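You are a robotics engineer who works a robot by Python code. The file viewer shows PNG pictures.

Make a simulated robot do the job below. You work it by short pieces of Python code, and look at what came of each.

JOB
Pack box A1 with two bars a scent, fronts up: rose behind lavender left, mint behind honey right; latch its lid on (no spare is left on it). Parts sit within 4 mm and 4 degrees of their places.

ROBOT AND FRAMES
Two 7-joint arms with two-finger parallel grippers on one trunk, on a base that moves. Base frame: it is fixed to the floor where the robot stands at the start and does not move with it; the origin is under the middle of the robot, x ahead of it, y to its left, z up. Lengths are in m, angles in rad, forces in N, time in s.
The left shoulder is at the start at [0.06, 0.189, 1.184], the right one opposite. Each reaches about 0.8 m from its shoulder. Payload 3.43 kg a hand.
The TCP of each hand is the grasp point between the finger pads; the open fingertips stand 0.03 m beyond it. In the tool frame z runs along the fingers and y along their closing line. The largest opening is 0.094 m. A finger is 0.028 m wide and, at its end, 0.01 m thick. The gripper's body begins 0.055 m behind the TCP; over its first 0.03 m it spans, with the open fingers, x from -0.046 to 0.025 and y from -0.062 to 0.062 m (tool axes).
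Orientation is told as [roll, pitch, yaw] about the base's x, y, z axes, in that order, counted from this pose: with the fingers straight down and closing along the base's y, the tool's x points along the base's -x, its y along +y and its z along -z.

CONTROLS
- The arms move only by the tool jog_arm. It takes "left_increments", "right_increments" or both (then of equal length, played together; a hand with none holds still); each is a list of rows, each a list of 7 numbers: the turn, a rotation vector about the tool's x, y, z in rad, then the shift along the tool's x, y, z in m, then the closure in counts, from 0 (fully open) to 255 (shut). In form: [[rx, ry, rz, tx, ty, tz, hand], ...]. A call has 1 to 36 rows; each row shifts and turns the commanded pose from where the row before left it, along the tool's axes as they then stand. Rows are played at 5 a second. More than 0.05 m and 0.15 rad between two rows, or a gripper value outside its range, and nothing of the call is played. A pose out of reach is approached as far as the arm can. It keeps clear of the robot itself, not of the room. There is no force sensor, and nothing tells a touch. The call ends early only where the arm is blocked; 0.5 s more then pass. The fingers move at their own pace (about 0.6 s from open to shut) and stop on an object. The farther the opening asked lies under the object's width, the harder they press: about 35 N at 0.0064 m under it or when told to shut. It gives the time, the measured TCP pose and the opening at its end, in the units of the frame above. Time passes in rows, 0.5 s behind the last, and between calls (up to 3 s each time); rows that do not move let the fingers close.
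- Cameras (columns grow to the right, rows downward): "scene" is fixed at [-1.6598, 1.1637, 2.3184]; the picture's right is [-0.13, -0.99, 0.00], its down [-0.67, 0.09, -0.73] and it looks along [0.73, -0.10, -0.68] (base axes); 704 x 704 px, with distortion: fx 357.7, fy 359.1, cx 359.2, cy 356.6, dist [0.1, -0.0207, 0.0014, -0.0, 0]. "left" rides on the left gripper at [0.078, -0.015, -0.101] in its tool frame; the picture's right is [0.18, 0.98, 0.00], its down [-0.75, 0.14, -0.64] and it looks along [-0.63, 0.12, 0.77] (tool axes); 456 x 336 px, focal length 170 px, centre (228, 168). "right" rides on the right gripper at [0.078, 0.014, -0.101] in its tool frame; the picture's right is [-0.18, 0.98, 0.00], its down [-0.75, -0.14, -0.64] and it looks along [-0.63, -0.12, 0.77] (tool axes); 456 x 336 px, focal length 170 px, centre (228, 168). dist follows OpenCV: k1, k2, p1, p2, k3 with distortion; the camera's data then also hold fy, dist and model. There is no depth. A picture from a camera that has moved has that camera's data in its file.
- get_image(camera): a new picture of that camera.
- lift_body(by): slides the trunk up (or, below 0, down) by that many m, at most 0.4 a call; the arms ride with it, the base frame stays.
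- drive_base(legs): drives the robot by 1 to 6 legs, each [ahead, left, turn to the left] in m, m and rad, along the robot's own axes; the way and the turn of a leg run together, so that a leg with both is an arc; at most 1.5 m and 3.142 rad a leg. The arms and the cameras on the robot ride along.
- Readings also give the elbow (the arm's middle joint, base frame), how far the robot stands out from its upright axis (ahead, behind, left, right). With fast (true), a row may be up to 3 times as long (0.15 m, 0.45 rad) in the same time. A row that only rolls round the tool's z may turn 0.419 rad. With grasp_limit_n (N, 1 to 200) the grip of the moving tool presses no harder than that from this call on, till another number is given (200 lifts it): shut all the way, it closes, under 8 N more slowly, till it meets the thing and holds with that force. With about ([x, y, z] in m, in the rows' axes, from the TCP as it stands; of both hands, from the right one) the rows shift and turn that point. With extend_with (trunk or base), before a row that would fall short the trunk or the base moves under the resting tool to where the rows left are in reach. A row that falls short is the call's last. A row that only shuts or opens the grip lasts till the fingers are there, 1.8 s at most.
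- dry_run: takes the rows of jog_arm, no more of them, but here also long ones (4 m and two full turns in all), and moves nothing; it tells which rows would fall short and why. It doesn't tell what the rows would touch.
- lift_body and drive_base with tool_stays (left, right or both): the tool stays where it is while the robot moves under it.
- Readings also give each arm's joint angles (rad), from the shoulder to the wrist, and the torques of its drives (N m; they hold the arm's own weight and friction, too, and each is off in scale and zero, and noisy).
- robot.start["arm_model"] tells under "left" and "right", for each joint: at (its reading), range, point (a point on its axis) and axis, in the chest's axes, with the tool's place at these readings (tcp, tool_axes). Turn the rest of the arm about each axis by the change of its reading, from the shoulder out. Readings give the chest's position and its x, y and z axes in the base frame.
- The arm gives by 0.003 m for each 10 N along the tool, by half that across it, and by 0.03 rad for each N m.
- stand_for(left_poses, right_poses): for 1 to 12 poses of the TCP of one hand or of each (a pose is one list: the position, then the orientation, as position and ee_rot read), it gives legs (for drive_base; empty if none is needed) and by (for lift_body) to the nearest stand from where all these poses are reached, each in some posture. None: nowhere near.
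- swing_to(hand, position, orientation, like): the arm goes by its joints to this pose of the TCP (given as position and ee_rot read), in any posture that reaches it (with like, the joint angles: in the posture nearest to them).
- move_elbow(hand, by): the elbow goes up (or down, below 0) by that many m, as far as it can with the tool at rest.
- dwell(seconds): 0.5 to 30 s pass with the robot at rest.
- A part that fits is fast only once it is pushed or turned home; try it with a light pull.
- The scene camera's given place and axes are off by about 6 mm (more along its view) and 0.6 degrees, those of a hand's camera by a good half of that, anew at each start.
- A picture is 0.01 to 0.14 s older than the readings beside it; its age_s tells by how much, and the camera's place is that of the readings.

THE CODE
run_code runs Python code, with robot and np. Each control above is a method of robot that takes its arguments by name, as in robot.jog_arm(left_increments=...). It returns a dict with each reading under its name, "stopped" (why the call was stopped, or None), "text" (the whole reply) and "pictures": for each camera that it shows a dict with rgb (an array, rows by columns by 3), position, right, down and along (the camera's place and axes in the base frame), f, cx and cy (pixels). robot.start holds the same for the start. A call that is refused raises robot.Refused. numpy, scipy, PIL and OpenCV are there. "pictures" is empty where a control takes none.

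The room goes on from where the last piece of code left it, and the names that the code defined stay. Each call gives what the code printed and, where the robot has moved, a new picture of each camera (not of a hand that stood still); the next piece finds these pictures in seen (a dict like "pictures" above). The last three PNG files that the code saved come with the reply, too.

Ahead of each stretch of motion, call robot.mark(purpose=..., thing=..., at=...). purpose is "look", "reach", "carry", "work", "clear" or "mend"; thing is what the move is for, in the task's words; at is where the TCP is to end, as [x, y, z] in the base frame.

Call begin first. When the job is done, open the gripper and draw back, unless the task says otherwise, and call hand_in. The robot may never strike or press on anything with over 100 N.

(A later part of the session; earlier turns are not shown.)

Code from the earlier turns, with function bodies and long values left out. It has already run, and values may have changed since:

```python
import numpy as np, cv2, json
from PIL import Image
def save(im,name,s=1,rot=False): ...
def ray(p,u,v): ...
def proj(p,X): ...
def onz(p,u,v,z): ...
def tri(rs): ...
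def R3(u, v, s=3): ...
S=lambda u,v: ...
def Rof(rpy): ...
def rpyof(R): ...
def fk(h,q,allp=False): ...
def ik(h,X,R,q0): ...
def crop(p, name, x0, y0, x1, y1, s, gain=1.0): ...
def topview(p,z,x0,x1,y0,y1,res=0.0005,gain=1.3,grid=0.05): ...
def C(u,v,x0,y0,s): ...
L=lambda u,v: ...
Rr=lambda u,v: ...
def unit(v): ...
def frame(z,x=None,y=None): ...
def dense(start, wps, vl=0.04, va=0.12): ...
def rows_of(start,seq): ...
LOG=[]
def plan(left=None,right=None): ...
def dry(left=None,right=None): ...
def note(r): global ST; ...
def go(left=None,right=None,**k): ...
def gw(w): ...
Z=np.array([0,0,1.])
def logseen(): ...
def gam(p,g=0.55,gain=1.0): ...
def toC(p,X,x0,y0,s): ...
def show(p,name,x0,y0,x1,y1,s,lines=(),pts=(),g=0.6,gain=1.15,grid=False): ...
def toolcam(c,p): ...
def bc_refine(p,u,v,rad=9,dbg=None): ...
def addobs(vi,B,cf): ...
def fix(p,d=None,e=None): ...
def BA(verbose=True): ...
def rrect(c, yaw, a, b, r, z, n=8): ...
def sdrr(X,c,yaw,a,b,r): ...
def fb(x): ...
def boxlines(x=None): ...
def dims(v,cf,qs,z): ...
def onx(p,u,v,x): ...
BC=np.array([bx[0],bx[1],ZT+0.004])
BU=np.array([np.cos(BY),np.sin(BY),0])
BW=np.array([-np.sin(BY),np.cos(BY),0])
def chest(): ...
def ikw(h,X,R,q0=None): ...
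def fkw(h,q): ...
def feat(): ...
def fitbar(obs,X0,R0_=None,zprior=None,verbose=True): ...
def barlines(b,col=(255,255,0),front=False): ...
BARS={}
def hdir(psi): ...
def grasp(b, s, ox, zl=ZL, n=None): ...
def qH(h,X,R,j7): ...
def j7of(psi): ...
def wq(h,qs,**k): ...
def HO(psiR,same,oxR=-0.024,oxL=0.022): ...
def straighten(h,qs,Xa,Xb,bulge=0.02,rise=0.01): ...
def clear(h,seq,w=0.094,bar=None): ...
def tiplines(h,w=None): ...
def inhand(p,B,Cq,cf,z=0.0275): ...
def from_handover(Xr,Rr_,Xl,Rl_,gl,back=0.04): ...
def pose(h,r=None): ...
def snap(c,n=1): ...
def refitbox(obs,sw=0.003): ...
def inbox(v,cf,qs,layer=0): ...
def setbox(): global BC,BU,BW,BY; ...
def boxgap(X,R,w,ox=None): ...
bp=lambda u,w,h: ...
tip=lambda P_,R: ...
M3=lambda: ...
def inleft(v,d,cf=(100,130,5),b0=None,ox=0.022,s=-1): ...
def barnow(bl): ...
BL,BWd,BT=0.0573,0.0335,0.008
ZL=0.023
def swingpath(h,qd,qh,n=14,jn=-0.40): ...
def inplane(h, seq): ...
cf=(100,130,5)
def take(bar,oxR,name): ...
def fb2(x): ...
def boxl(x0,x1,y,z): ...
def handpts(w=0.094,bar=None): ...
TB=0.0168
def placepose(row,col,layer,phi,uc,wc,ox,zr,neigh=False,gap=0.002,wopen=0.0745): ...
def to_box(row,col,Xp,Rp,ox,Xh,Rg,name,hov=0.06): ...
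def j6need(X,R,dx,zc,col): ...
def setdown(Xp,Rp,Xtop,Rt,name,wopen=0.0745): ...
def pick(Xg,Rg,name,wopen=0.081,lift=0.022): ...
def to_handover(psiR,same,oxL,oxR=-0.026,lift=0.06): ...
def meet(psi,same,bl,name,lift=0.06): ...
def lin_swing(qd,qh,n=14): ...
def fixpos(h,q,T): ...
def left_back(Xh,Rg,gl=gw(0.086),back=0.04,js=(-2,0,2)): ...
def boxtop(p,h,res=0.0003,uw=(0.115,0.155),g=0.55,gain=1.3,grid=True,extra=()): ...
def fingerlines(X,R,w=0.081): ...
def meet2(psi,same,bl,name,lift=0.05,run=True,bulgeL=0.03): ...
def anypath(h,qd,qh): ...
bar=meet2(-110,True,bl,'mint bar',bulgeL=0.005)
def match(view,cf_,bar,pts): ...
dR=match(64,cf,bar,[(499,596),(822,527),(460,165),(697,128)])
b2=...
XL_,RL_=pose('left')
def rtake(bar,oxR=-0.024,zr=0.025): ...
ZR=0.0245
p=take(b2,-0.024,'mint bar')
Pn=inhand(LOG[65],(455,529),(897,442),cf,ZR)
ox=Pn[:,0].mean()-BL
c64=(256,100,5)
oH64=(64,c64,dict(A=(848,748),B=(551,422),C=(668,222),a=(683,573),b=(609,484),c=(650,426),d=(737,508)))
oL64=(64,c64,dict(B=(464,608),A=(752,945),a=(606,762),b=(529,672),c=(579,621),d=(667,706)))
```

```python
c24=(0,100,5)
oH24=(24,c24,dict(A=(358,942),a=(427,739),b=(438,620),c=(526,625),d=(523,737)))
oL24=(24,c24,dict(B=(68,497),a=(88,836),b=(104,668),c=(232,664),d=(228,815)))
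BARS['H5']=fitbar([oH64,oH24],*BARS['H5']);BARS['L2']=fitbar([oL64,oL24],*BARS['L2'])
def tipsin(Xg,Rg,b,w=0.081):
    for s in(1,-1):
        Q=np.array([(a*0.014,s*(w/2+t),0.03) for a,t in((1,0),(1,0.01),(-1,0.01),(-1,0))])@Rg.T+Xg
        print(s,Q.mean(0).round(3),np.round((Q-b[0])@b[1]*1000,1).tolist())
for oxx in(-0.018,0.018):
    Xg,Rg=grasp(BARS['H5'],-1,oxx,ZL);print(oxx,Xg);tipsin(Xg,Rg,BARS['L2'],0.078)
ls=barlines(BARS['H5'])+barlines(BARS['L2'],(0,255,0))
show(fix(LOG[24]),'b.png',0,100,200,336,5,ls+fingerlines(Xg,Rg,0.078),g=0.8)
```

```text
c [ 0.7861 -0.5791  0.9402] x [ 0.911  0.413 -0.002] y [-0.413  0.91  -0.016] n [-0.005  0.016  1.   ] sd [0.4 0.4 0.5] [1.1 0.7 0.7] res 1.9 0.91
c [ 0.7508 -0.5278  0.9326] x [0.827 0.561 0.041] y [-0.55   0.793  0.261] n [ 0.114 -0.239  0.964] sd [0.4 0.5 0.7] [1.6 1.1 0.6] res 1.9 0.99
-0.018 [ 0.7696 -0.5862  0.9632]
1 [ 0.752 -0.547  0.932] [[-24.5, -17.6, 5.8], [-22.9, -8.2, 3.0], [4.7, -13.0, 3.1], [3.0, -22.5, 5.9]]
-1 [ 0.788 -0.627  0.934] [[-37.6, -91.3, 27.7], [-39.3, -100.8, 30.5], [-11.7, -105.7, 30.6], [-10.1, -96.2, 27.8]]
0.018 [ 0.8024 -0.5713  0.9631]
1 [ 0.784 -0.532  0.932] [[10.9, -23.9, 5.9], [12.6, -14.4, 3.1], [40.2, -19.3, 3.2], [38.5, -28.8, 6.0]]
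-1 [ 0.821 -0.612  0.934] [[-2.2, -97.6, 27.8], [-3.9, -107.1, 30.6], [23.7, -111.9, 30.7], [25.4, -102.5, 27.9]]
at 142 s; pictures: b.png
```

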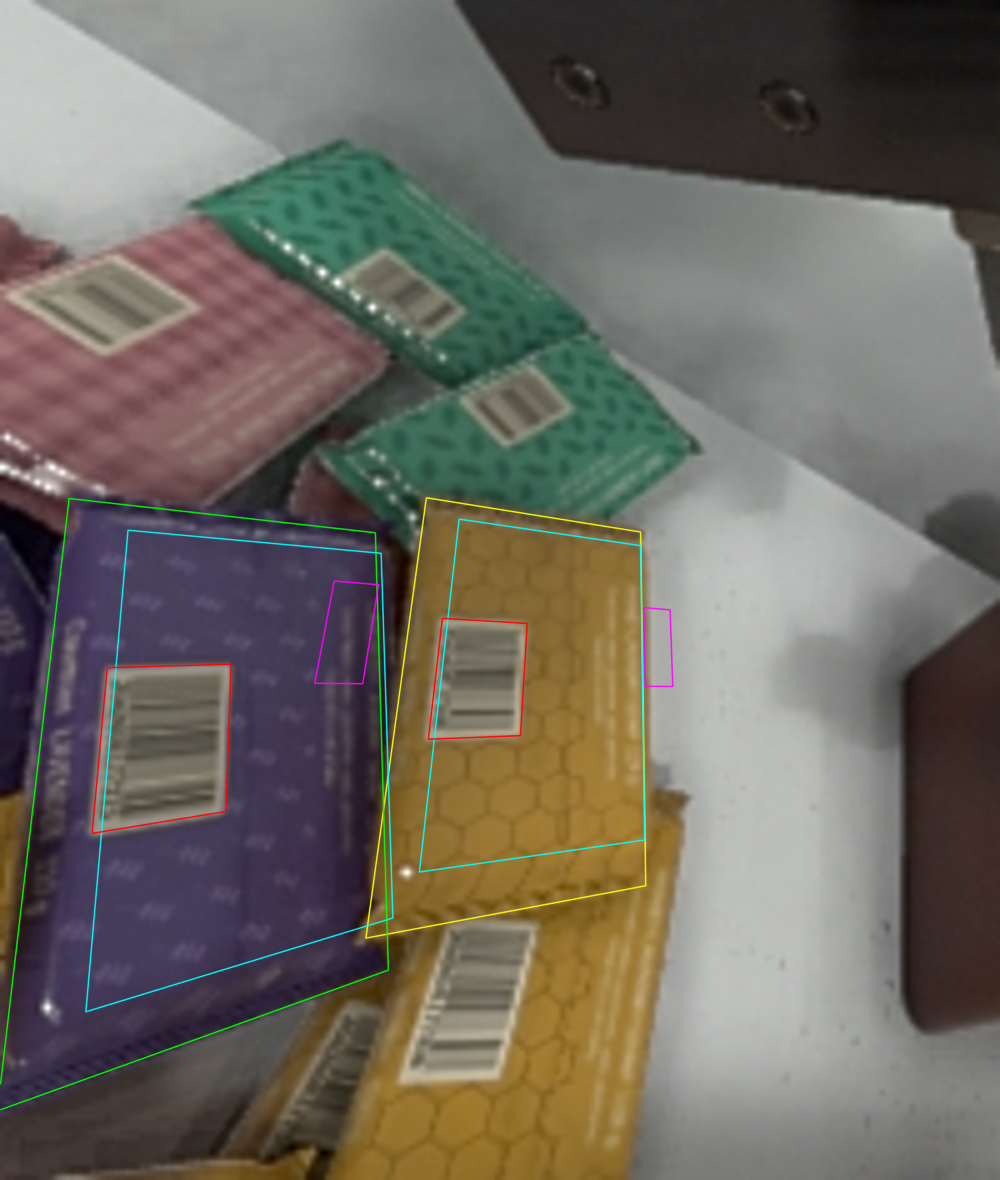

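```python
BARS['H7']=fitbar([(24,c24,dict(C=(688,795),a=(402,1085),c=(538,922),d=(500,1078))),(6,(0,0,3),dict(C=(248,823),c=(126,942)))],[0.72,-0.62,0.92],BARS['H5'][1])
def rollgrasp(b,s,oxx,th,dep,side=1,off=0.0):
    # roll th: the finger on the bar's +y side (side=1) stands higher; dep: how far that fingertip passes the mid-plane
    c,R=b;n=R[:,2]*np.cos(th)-side*R[:,1]*np.sin(th);Rh=frame(-n,x=s*R[:,0])
    zl=0.03-dep-0.0345*np.sin(th)
    return c-Rh@[oxx,0,zl]-side*off*R[:,1],Rh,zl
for th,dep,oxx in((8,0.004,-0.016),(10,0.004,-0.016),(6,0.0035,-0.016)):
    Xg,Rg,zl=rollgrasp(BARS['H5'],-1,oxx,np.radians(th),dep,off=0.001);print(th,Xg,zl)
    tipsin(Xg,Rg,BARS['L2'],0.077);tipsin(Xg,Rg,BARS['H7'],0.077)
Xg,Rg,zl=rollgrasp(BARS['H5'],-1,-0.016,np.radians(8),0.004,off=0.001)
print(ikw('left',Xg,Rg,[0.0,0.7,0.2,1.6,0,0.5,0]))
Hp=handpts(0.086)@Rg.T+Xg-BC;print('nearest to box w',(Hp@BW).min())
ls=barlines(BARS['H5'])+barlines(BARS['H7'],(0,255,0))
show(fix(LOG[24]),'b.png',0,100,200,336,5,ls+fingerlines(Xg,Rg,0.078),g=0.8)
show(fix(LOG[6]),'c.png',0,180,156,336,7,ls+fingerlines(Xg,Rg,0.078),g=0.8)
```

```text
c [ 0.7213 -0.6236  0.923 ] x [0.981 0.195 0.011] y [-0.194  0.981 -0.016] n [-0.014  0.014  1.   ] sd [0.6 0.6 1.1] [4.2 1.8 0.9] res 2.0 0.74
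8 [ 0.7731 -0.589   0.9613] 0.02119852801687774
1 [ 0.754 -0.546  0.937] [[-22.5, -17.6, 9.5], [-20.8, -7.8, 8.1], [6.8, -12.7, 8.1], [5.1, -22.5, 9.6]]
-1 [ 0.789 -0.625  0.926] [[-35.8, -92.6, 20.6], [-37.5, -102.4, 22.0], [-10.0, -107.2, 22.1], [-8.2, -97.5, 20.7]]
1 [ 0.754 -0.546  0.937] [[34.4, 61.2, 13.9], [32.1, 70.9, 15.3], [59.4, 77.3, 15.0], [61.6, 67.6, 13.6]]
-1 [ 0.789 -0.625  0.926] [[51.7, -13.0, 3.0], [53.9, -22.6, 1.6], [81.2, -16.2, 1.3], [79.0, -6.6, 2.7]]
10 [ 0.7733 -0.5895  0.96  ] 0.0200091378704909
1 [ 0.754 -0.546  0.937] [[-22.5, -17.2, 9.6], [-20.7, -7.5, 8.5], [6.9, -12.3, 8.6], [5.1, -22.1, 9.7]]
-1 [ 0.789 -0.624  0.924] [[-35.8, -92.6, 18.0], [-37.5, -102.4, 19.1], [-10.0, -107.3, 19.2], [-8.2, -97.5, 18.1]]
1 [ 0.754 -0.546  0.937] [[34.3, 61.5, 14.1], [32.1, 71.1, 15.8], [59.3, 77.5, 15.6], [61.6, 67.9, 13.8]]
-1 [ 0.789 -0.624  0.924] [[51.5, -12.3, 0.6], [53.7, -21.9, -1.2], [81.0, -15.5, -1.5], [78.8, -5.9, 0.3]]
6 [ 0.7728 -0.5884  0.963 ] 0.022893768017265954
1 [ 0.754 -0.547  0.937] [[-22.6, -17.8, 9.9], [-20.8, -8.1, 8.1], [6.7, -13.0, 8.2], [5.0, -22.7, 10.0]]
-1 [ 0.79  -0.626  0.929] [[-35.8, -92.4, 23.6], [-37.5, -102.1, 25.4], [-9.9, -107.0, 25.5], [-8.2, -97.3, 23.7]]
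1 [ 0.754 -0.547  0.937] [[34.5, 60.9, 14.2], [32.2, 70.6, 15.2], [59.5, 77.0, 15.0], [61.7, 67.3, 13.9]]
-1 [ 0.79  -0.626  0.929] [[51.9, -13.6, 6.0], [54.1, -23.3, 4.9], [81.4, -16.9, 4.6], [79.1, -7.2, 5.7]]
(array([-0.5937,  1.0111,  0.3503,  1.4547, -0.1805,  0.4302,  1.0799]), np.float64(1.8729291721570253e-05))
nearest to box w 0.22912387671015566
at 142 s; pictures: b.png, c.png
```

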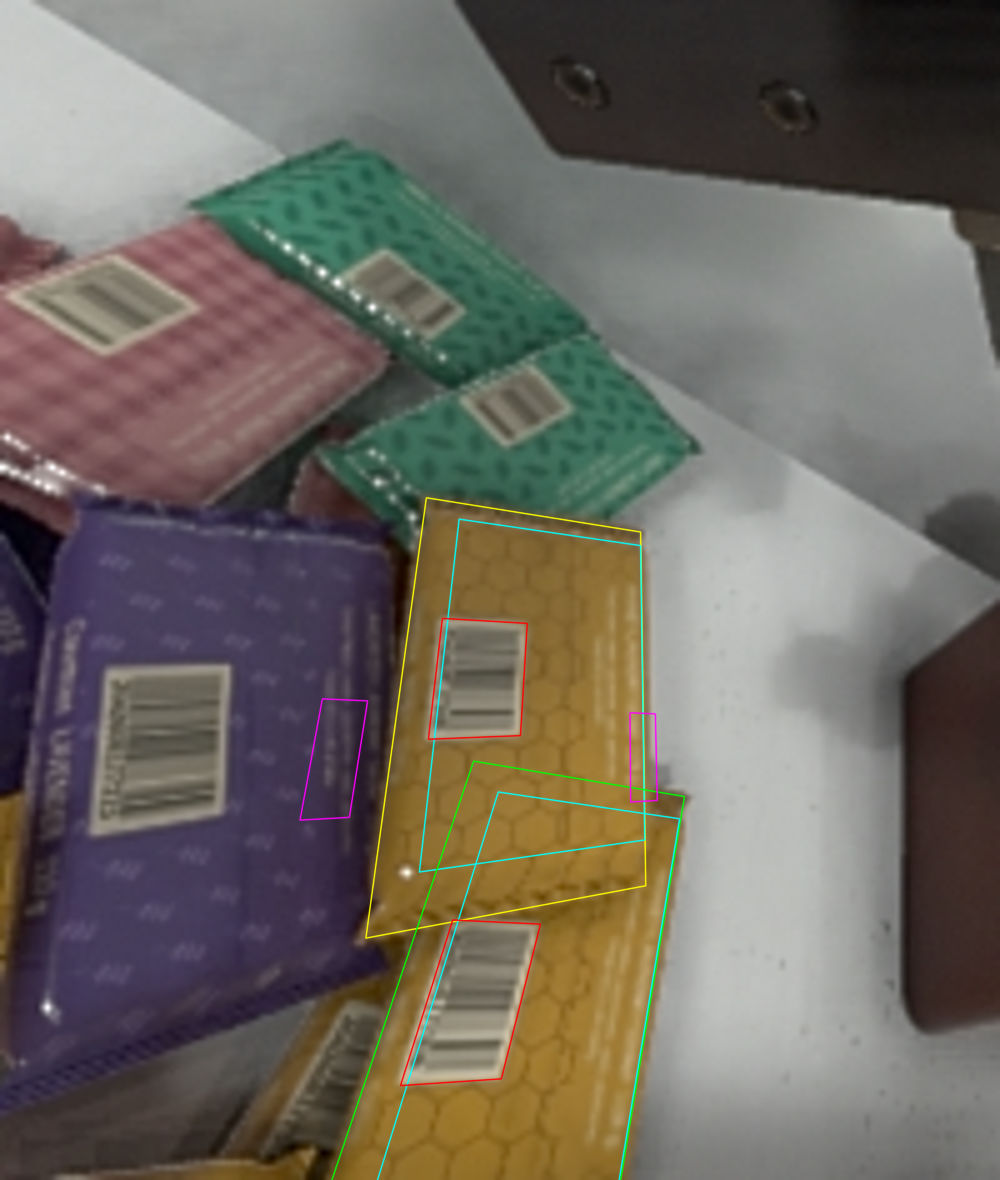

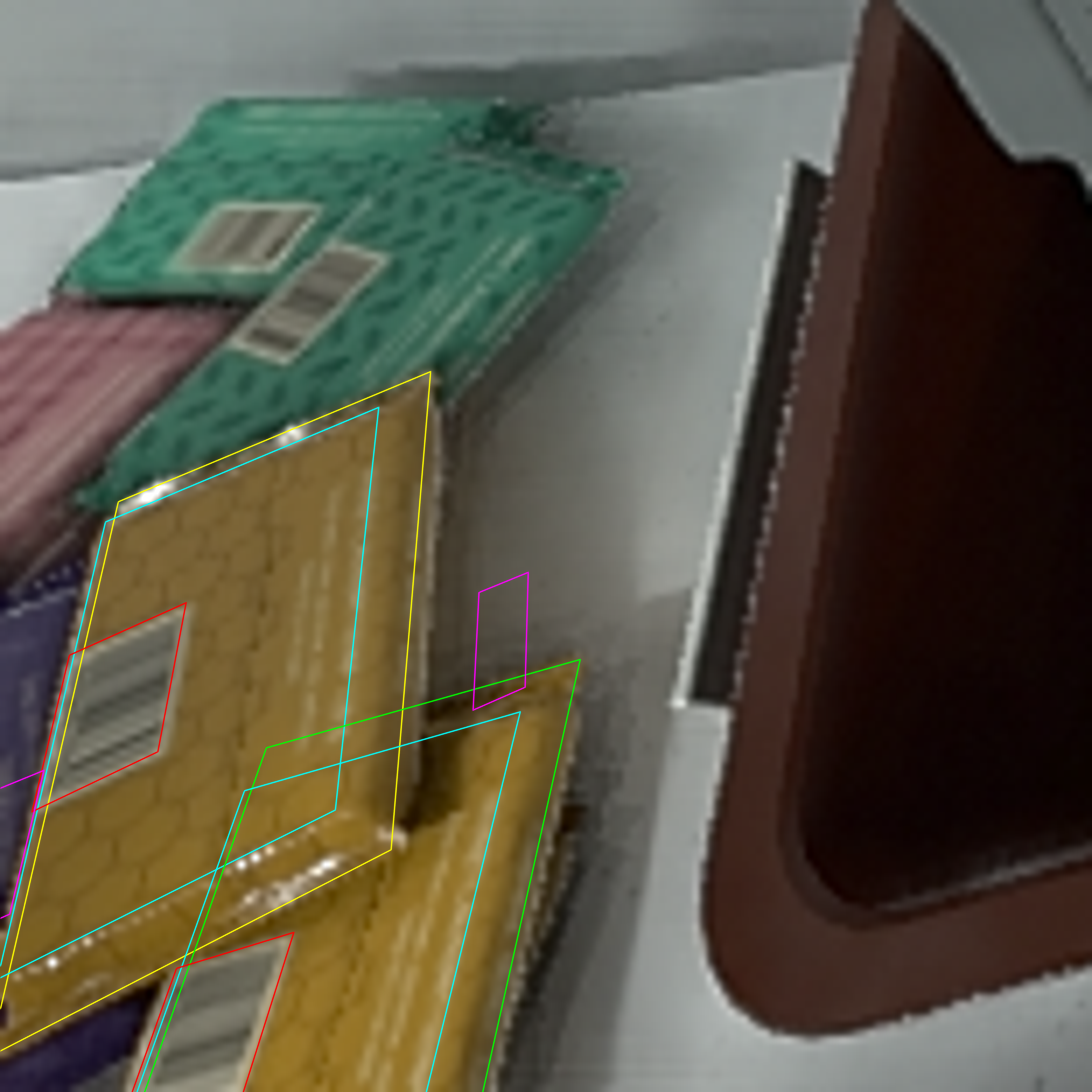

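```python
for ph,uc in((20,0.033),(22,0.033),(24,0.033)):
    Xp,Rp,c=placepose(1,-1,1,np.radians(ph),uc,0.0585,ox,ZR)
    print(ph,uc,boxgap(Xp,Rp,0.0745,ox),ikw('right',Xp,Rp,[0.3,1,0.3,1.3,-0.3,-0.3,1.5])[0].round(2))
Xp,Rp,c=placepose(1,-1,1,np.radians(24),0.033,0.0585,ox,ZR)
def apart(sq,barL=None,barR=None,wl_=0.086):
    return np.round([np.linalg.norm((handpts(wl_,barL)@a[1].T+a[0])[:,None]-(handpts(0.069,barR)@b[1].T+b[0])[None],axis=2).min() for a,b in zip(sq['left'],sq['right'])],3)
def right_direct(row,col,Xp,Rp,hov=0.04,seed=None):
    Xtop=Xp+[0,0,1.125-Xp[2]];Xtop+=(row*0.005-(Xtop-BC)@BU)*BU;Xhov=Xp+hov*Z-row*0.002*BU
    X,R=pose('right');qh_,_=ikw('right',X,R);Xs=X-0.025*R[:,2]
    qt,e=ikw('right',Xtop,Rp,[0.3,0.6,0.3,2.0,-0.3,-0.3,-1.4*col]);print(qt,e)
    qr=straighten('right',lin_swing(qh_,qt,10),Xs,Xtop,0.015,0.025)
    wr=[dict(hold=1)]+wq('right',qr);wr[1].update(X=Xs,R=R,T=1.0);wr[-1].update(X=Xtop,R=Rp);wr.append(dict(X=Xhov,R=Rp,v=0.03))
    return wr,Xtop,Xhov
wr,Xtop,Xhov=right_direct(1,-1,Xp,Rp)
Xg,Rg,zl=rollgrasp(BARS['H5'],-1,-0.015,np.radians(7),0.004,off=0.001);Xh=Xg-0.06*Rg[:,2]
wl=left_back(Xh,Rg,js=(0,1,2))
st,sq=plan(left=wl,right=wr)
print('gaps',[boxgap(X,R,0.069,ox) for X,R,g in sq['right']][-22:])
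cl=clear('left',sq['left']);cr=clear('right',sq['right'],0.069,ox);print('left min',cl.min(0),'right',cr[:,1].round(3));print(apart(sq,None,ox))
r=dry(left=wl,right=wr)
```

```text
bar centre height 0.0401 free fall 0.004
20 0.033 [[2.3, 49.3, 18.8], [12.6, 2.7, 20.8]] [ 0.47  1.07  0.2   1.73 -0.88 -0.23  1.92]
bar centre height 0.0416 free fall 0.0045
22 0.033 [[3.0, 49.3, 18.8], [13.1, 2.7, 21.3]] [ 0.48  1.03  0.27  1.71 -0.81 -0.28  1.84]
bar centre height 0.043 free fall 0.0049
24 0.033 [[3.9, 49.2, 18.8], [13.6, 2.8, 21.7]] [ 0.49  1.    0.32  1.7  -0.76 -0.32  1.78]
bar centre height 0.043 free fall 0.0049
[ 0.5163  0.6982 -0.0592  2.1594 -1.5179 -0.2297  2.5396] 9.579835447887615e-05
left end [-0.6   0.79  0.28  1.61 -0.12  0.54  1.02] twist 1.42
gaps [[None, None], [None, None], [None, None], [None, None], [None, None], [None, None], [None, None], [None, None], [None, None], [None, None], [None, None], [None, None], [None, None], [None, None], [None, None], [None, None], [None, None], [None, None], [[74.1, 82.3, 121.6], [84.5, 14.8, 123.4]], [[21.4, 78.9, 93.1], [28.7, 11.4, 94.9]], [[15.1, 76.0, 68.5], [22.5, 8.5, 70.3]], [[13.0, 75.0, 59.9], [20.3, 7.5, 61.7]]]
left min [0.9857 9.     0.449 ] right [1.114 1.096 1.1   1.106 1.111 1.121 1.116 1.11  1.11  1.11  1.109 1.107 1.104 1.1   1.095 1.09  1.085 1.074 1.05  1.023 0.994 0.97  0.961]
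[0.017 0.016 0.045 0.051 0.053 0.055 0.061 0.067 0.078 0.091 0.107 0.124 0.142 0.163 0.184 0.182 0.179 0.174 0.159 0.151 0.153 0.153 0.152]
rows [23, 23]
every row is in reach
at 142 s; pictures: scene
```

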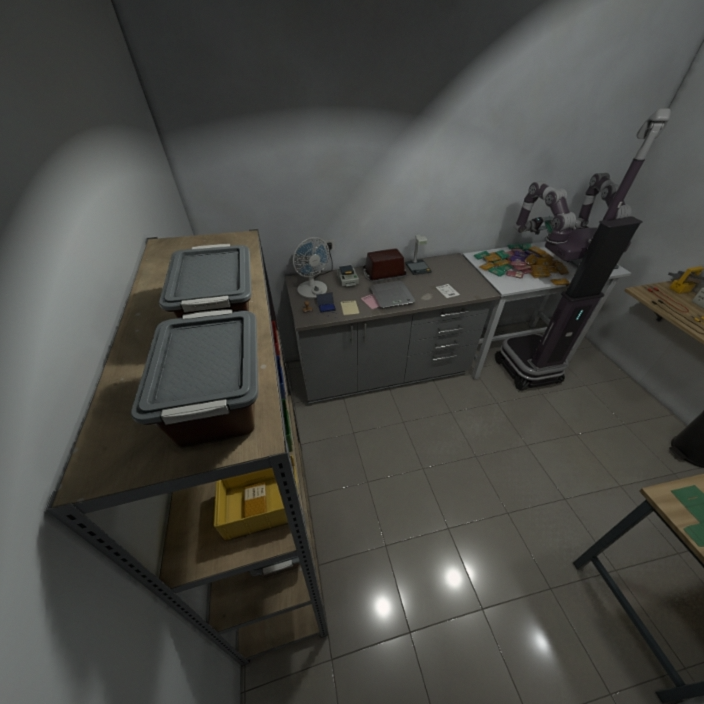

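```python
robot.mark(purpose="carry",thing="mint bar",at=[float(a) for a in Xp])
r=go(left=wl,right=wr)
pl,pr=snap('left',3),snap('right',5)
show(fix(pl),'a.png',100,130,360,336,5,barlines(BARS['H5'])+barlines(BARS['L2'],(0,255,0))+fingerlines(Xg,Rg,0.077),g=0.8)
show(fix(pr),'b.png',0,100,456,336,3,boxlines(),g=0.5,gain=1.3)
Image.fromarray(boxtop(fix(pr),BT,res=0.00025,uw=(0.1,0.14))).save('c.png')
```

```text
left rows 23 t 147.9 pos [ 0.7772 -0.5955  1.0208] err mm [ 0.6 -1.5 -0.8] rot err [-0.001 -0.002 -0.006] w 0.0862 q [-0.592, 0.956, 0.173, 1.653, -0.148, 0.443, 1.04]
right rows 23 t 147.9 pos [ 0.8714 -0.9128  1.0036] err mm [-2.7  0.  -2.8] rot err [0.009 0.004 0.002] w 0.0682 q [0.489, 0.866, 0.4, 1.726, -0.836, -0.307, 1.862]
chest [0.3778, -0.6159, 1.3384] log 65
snap left 66
snap right 67
at 148 s; pictures: scene, right, left, a.png, b.png, c.png
```

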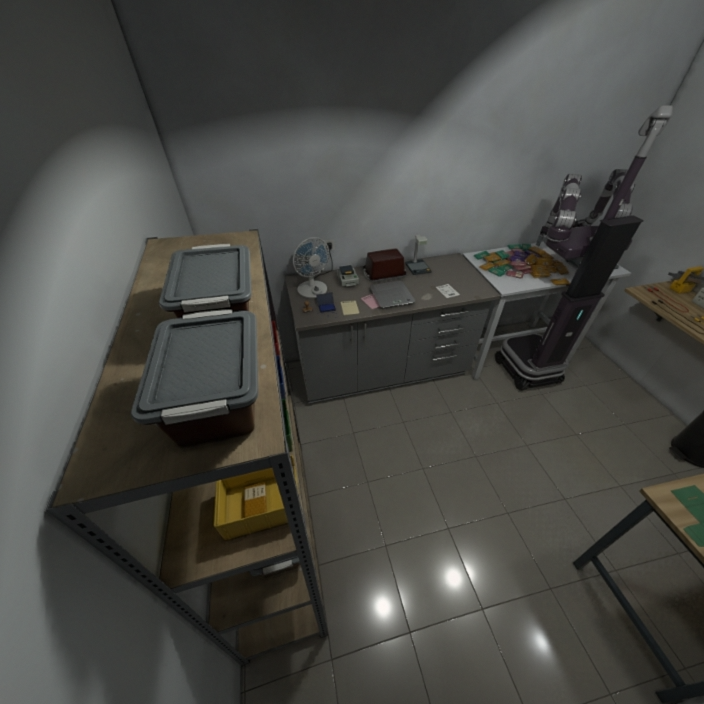

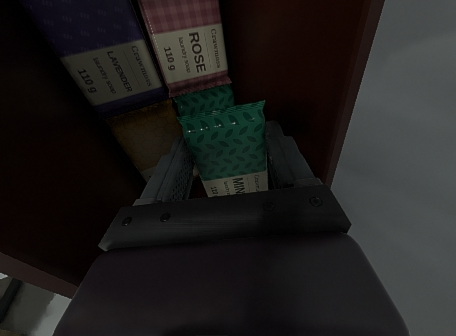

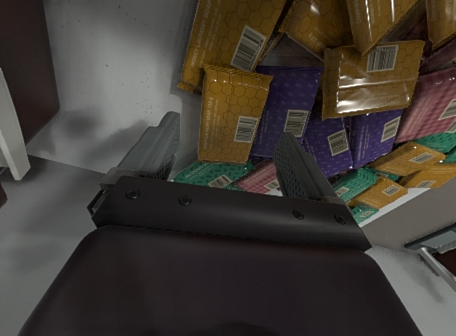

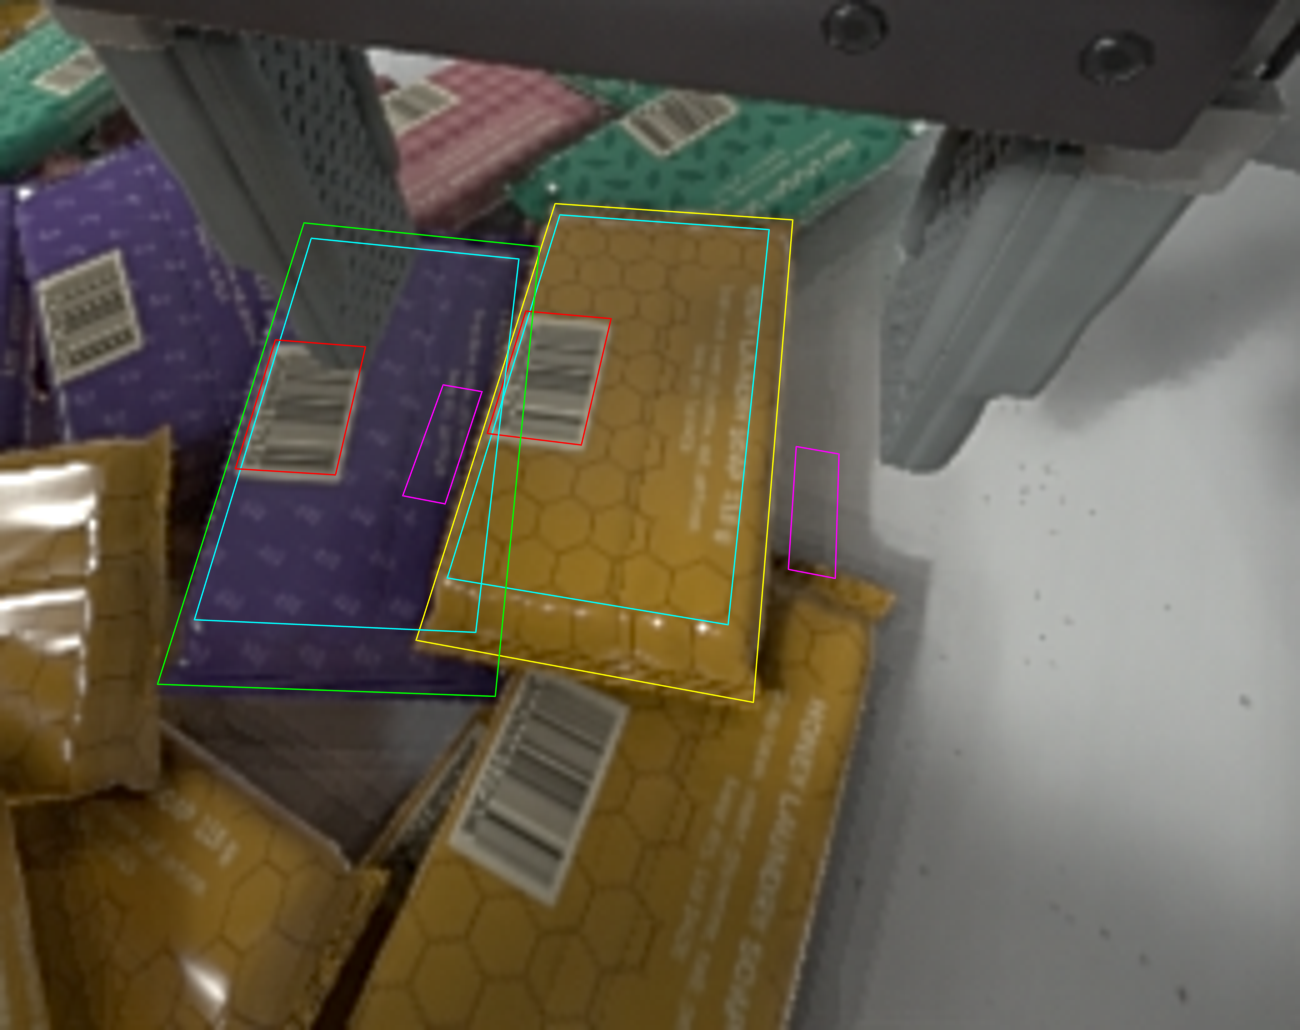

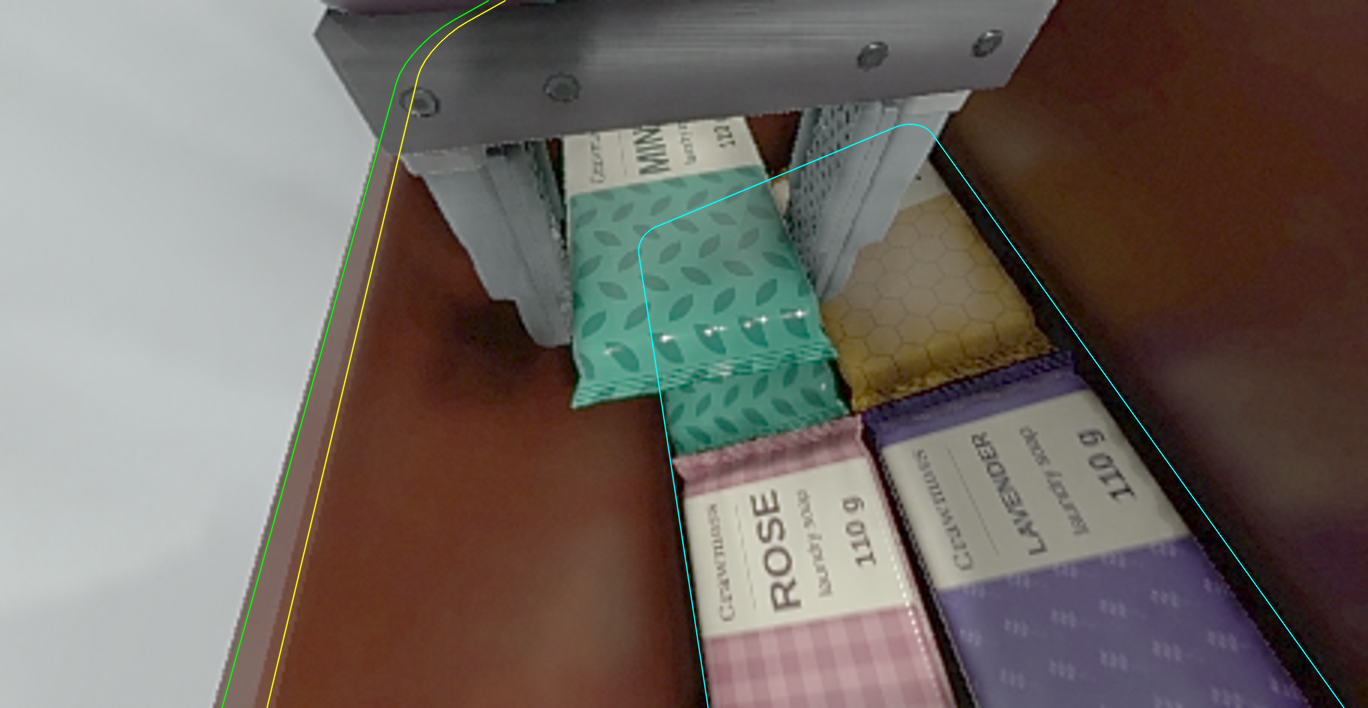

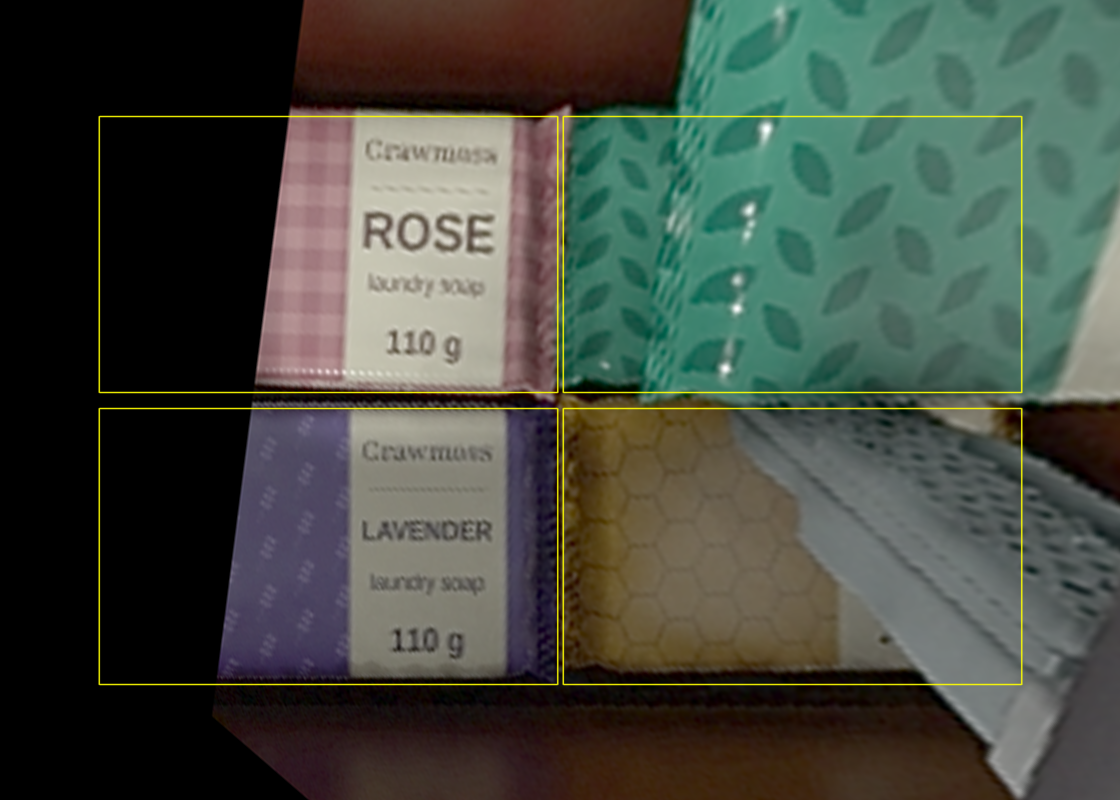

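```python
setdown(Xp,Rp,Xtop,Rp,'mint bar')
Image.fromarray(boxtop(fix(LOG[-1]),BT+TB,res=0.00025,uw=(0.1,0.14))).save('a.png')
oH66=(66,cf,dict(A=(418,644),D=(757,699),a=(492,438),b=(529,314),c=(611,320),d=(583,450)))
oL66=(66,cf,dict(A=(160,688),a=(239,474),d=(341,481)))
b1=fitbar([oH66],*BARS['H5']);b2=fitbar([oH66,oH64,oH24],*BARS['H5']);l2=fitbar([oL66,oL64,oL24],*BARS['L2'])
```

```text
right rows 4 t 149.2 pos [ 0.8749 -0.9111  0.9672] err mm [-1.1  1.4  0.8] rot err [-0.004 -0.001 -0.005] w 0.0682 q [0.476, 0.955, 0.463, 1.606, -0.71, -0.325, 1.749]
chest [0.3777, -0.6159, 1.3384] log 67
snap right 68
at [-0.4  0.9  0.5]
right rows 2 t 149.7 pos [ 0.8748 -0.9133  0.9663] err mm [-0.6 -1.7 -0.7] rot err [-0.     0.002  0.002] w 0.0739 q [0.478, 0.96, 0.454, 1.606, -0.724, -0.321, 1.761]
chest [0.3776, -0.6159, 1.3384] log 68
snap right 69
rows [7]
every row is in reach
right rows 7 t 151.6 pos [ 0.857  -0.9135  1.1238] err mm [-1.3  2.2 -1.2] rot err [-0.003 -0.003 -0.   ] w 0.0739 q [0.504, 0.637, 0.082, 2.101, -1.393, -0.225, 2.419]
chest [0.3777, -0.6168, 1.3351] log 69
snap right 70
c [ 0.7866 -0.5794  0.9387] x [0.909 0.415 0.02 ] y [-0.414  0.909 -0.043] n [-0.036  0.031  0.999] sd [0.7 1.1 2.4] [3.4 2.5 0.8] res 1.2 0.54
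c [ 0.7861 -0.5795  0.9402] x [ 0.908  0.419 -0.005] y [-0.419  0.908 -0.02 ] n [-0.004  0.021  1.   ] sd [0.3 0.4 0.5] [1.3 0.7 0.5] res 2.2 0.99
c [ 0.751  -0.5279  0.9323] x [0.822 0.567 0.051] y [-0.558  0.785  0.271] n [ 0.114 -0.251  0.961] sd [0.4 0.4 0.5] [1.6 1.2 0.6] res 2.6 1.18
at 152 s; pictures: scene, right, b.png, c.png, a.png
```

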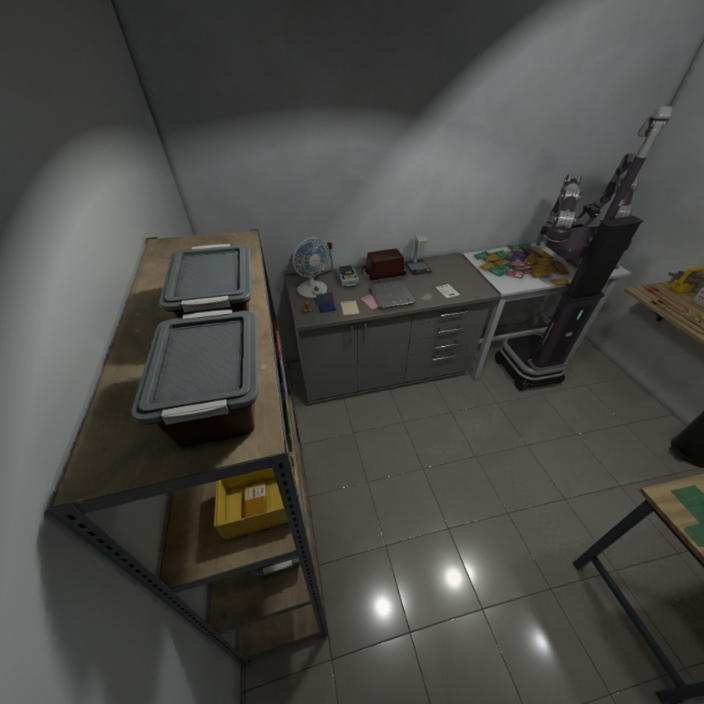

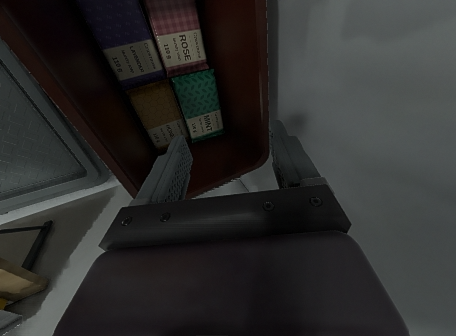

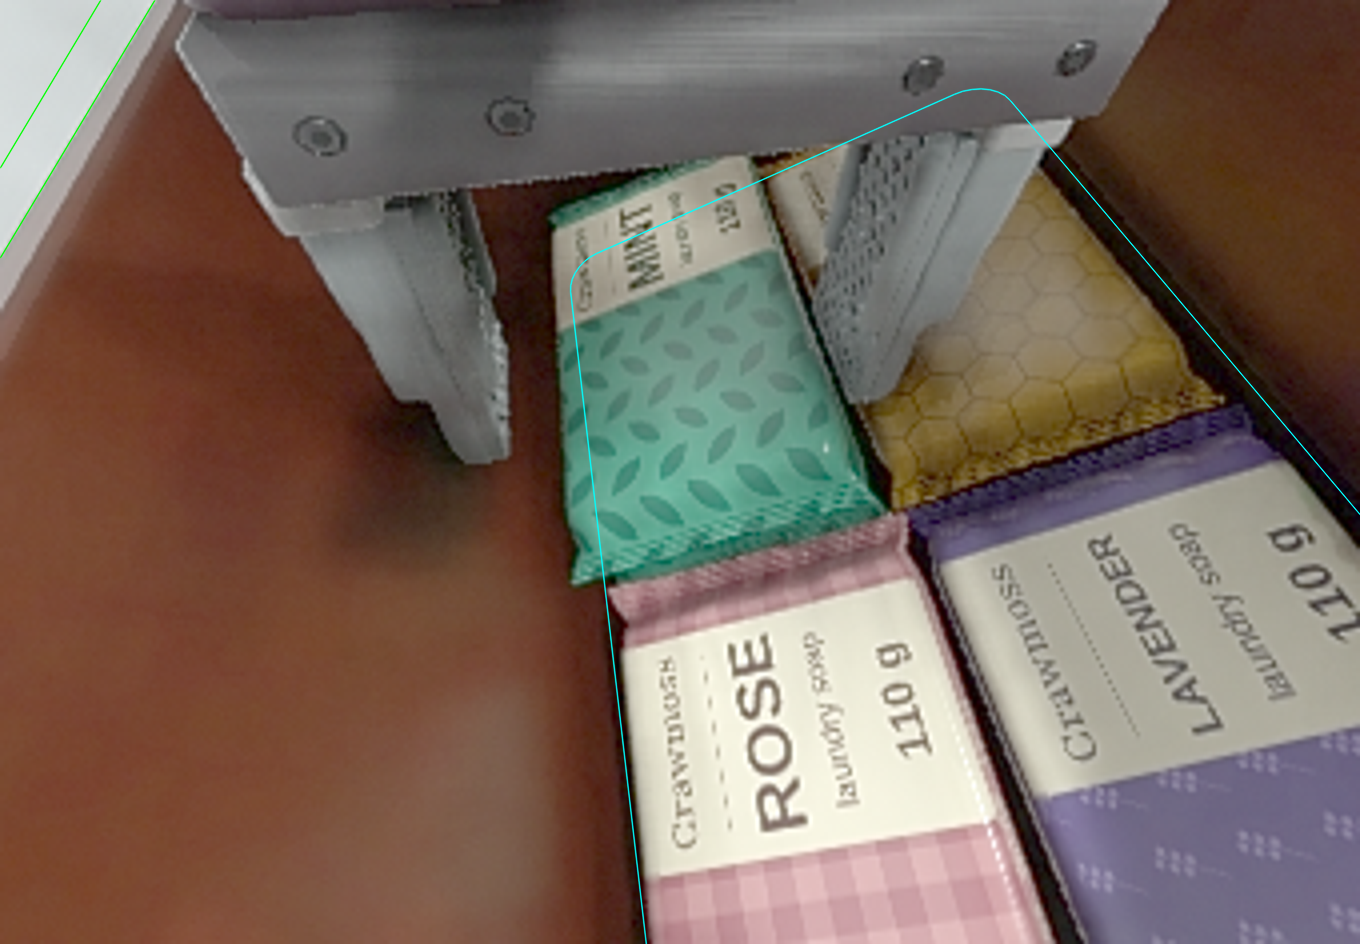

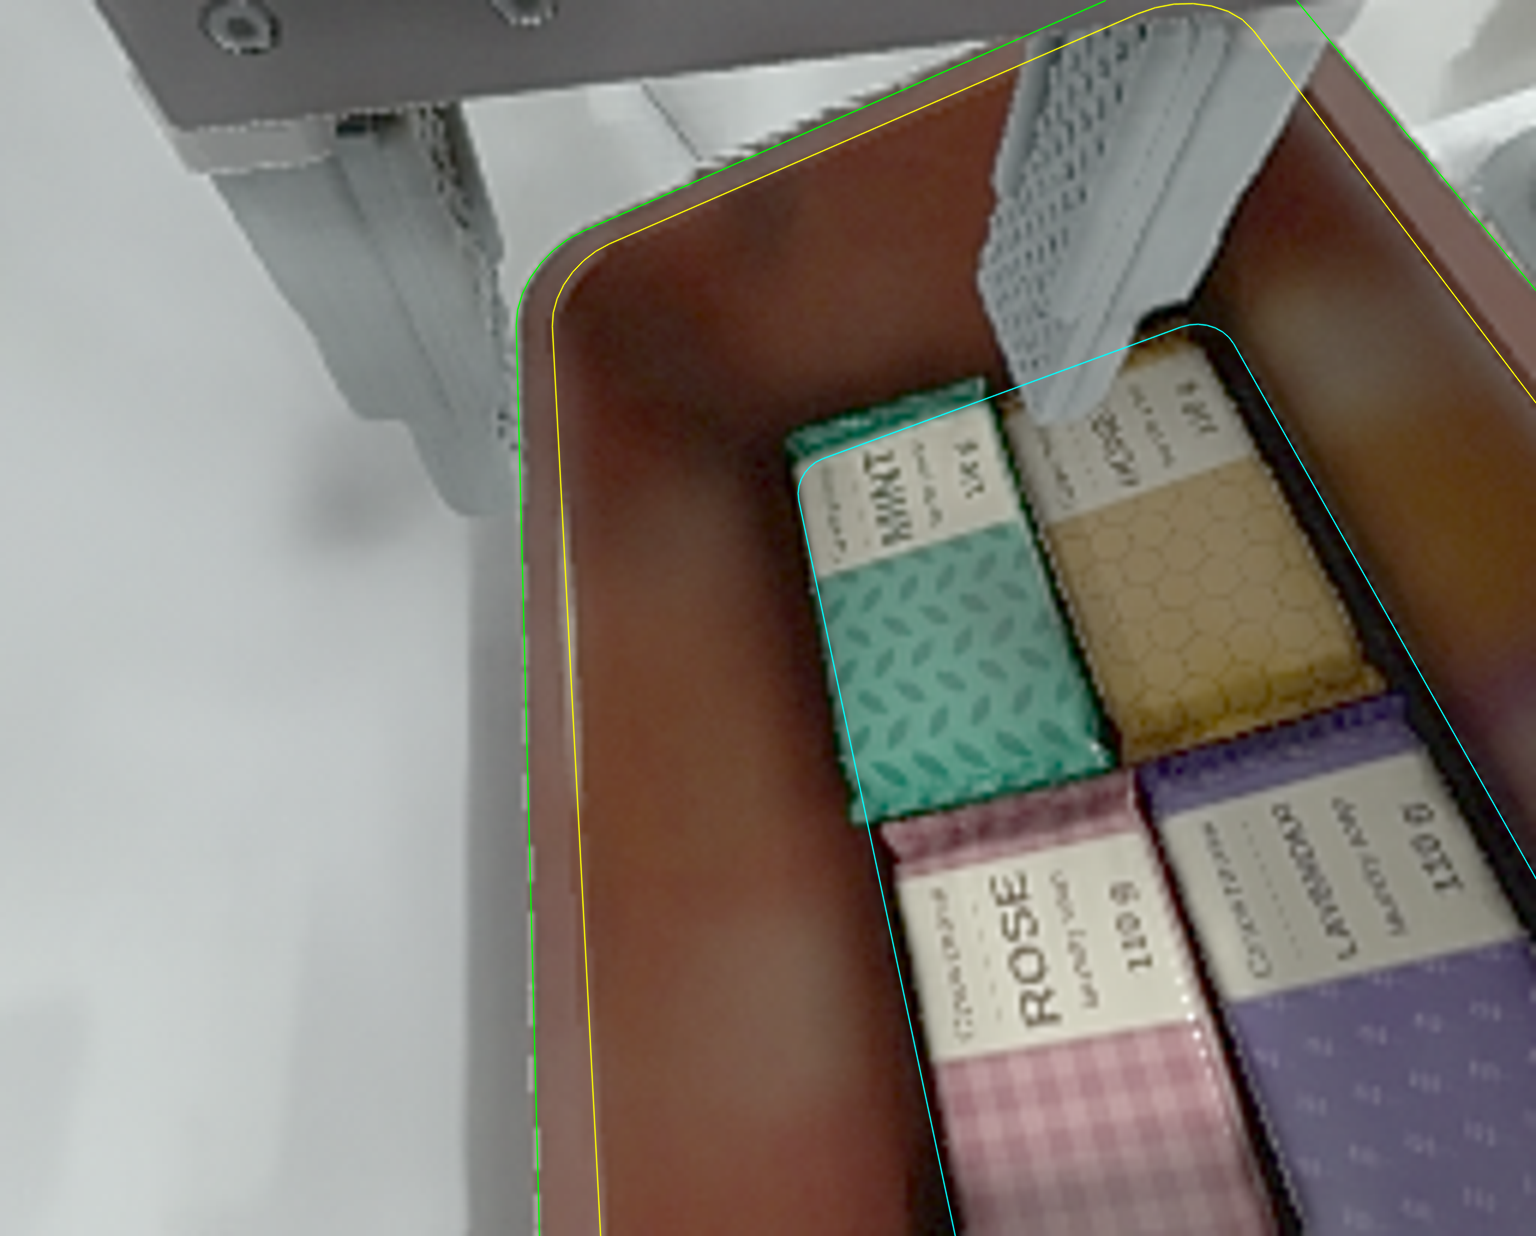

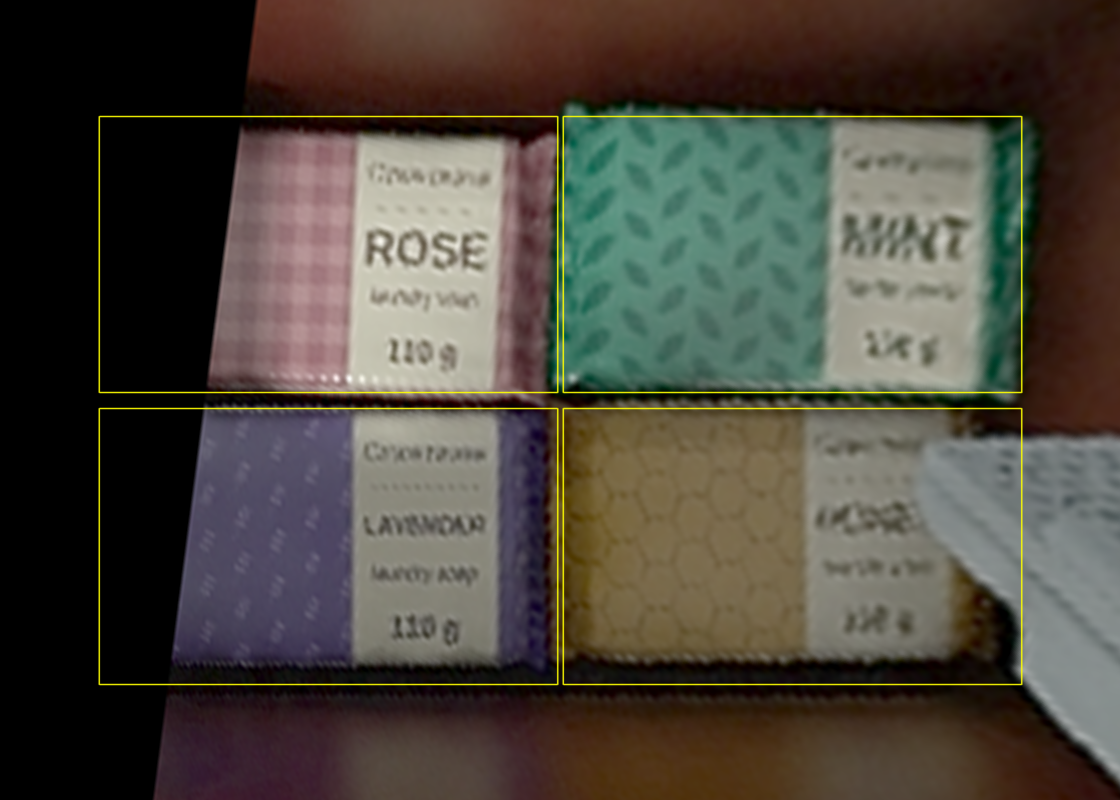

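```python
BARS['H5']=b2;BARS['L2']=l2
Xg,Rg,zl=rollgrasp(b2,-1,-0.015,np.radians(7),0.0042,off=0.0005);print(Xg)
tipsin(Xg,Rg,l2,0.077);tipsin(Xg,Rg,BARS['H7'],0.077)
r=dry(left=[dict(X=Xg-0.03*Rg[:,2],R=Rg,g=gw(0.077),v=0.025),dict(X=Xg,v=0.018,stop=1)]);assert 'every row' in r['text']
pick(Xg,Rg,'honey bar',wopen=0.077)
```

```text
[ 0.7737 -0.5881  0.9618]
1 [ 0.754 -0.546  0.936] [[-22.1, -17.4, 9.8], [-20.4, -7.7, 8.1], [7.2, -12.7, 7.9], [5.4, -22.4, 9.6]]
-1 [ 0.79  -0.625  0.928] [[-35.6, -91.9, 23.4], [-37.4, -101.6, 25.1], [-9.8, -106.7, 25.0], [-8.1, -97.0, 23.2]]
1 [ 0.754 -0.546  0.936] [[35.0, 61.2, 13.6], [32.7, 70.9, 14.8], [59.9, 77.5, 14.4], [62.2, 67.8, 13.2]]
-1 [ 0.79  -0.625  0.928] [[52.8, -13.1, 4.3], [55.1, -22.8, 3.1], [82.3, -16.2, 2.8], [80.0, -6.5, 4.0]]
rows [5]
every row is in reach
left rows 8 t 153.8 pos [ 0.7719 -0.5885  0.962 ] err mm [-1.8 -0.4  0.2] rot err [-0.003  0.     0.   ] w 0.0682 q [-0.576, 1.086, 0.211, 1.571, -0.162, 0.358, 1.056]
chest [0.3775, -0.6169, 1.3351] log 70
left rows 4 t 155.0 pos [ 0.774  -0.5902  0.9844] err mm [1.1 0.2 0.5] rot err [0.002 0.001 0.002] w 0.0682 q [-0.579, 1.03, 0.204, 1.604, -0.15, 0.391, 1.047]
chest [0.3776, -0.6166, 1.3351] log 70
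snap left 71
at 155 s; pictures: scene, left, a.png
```

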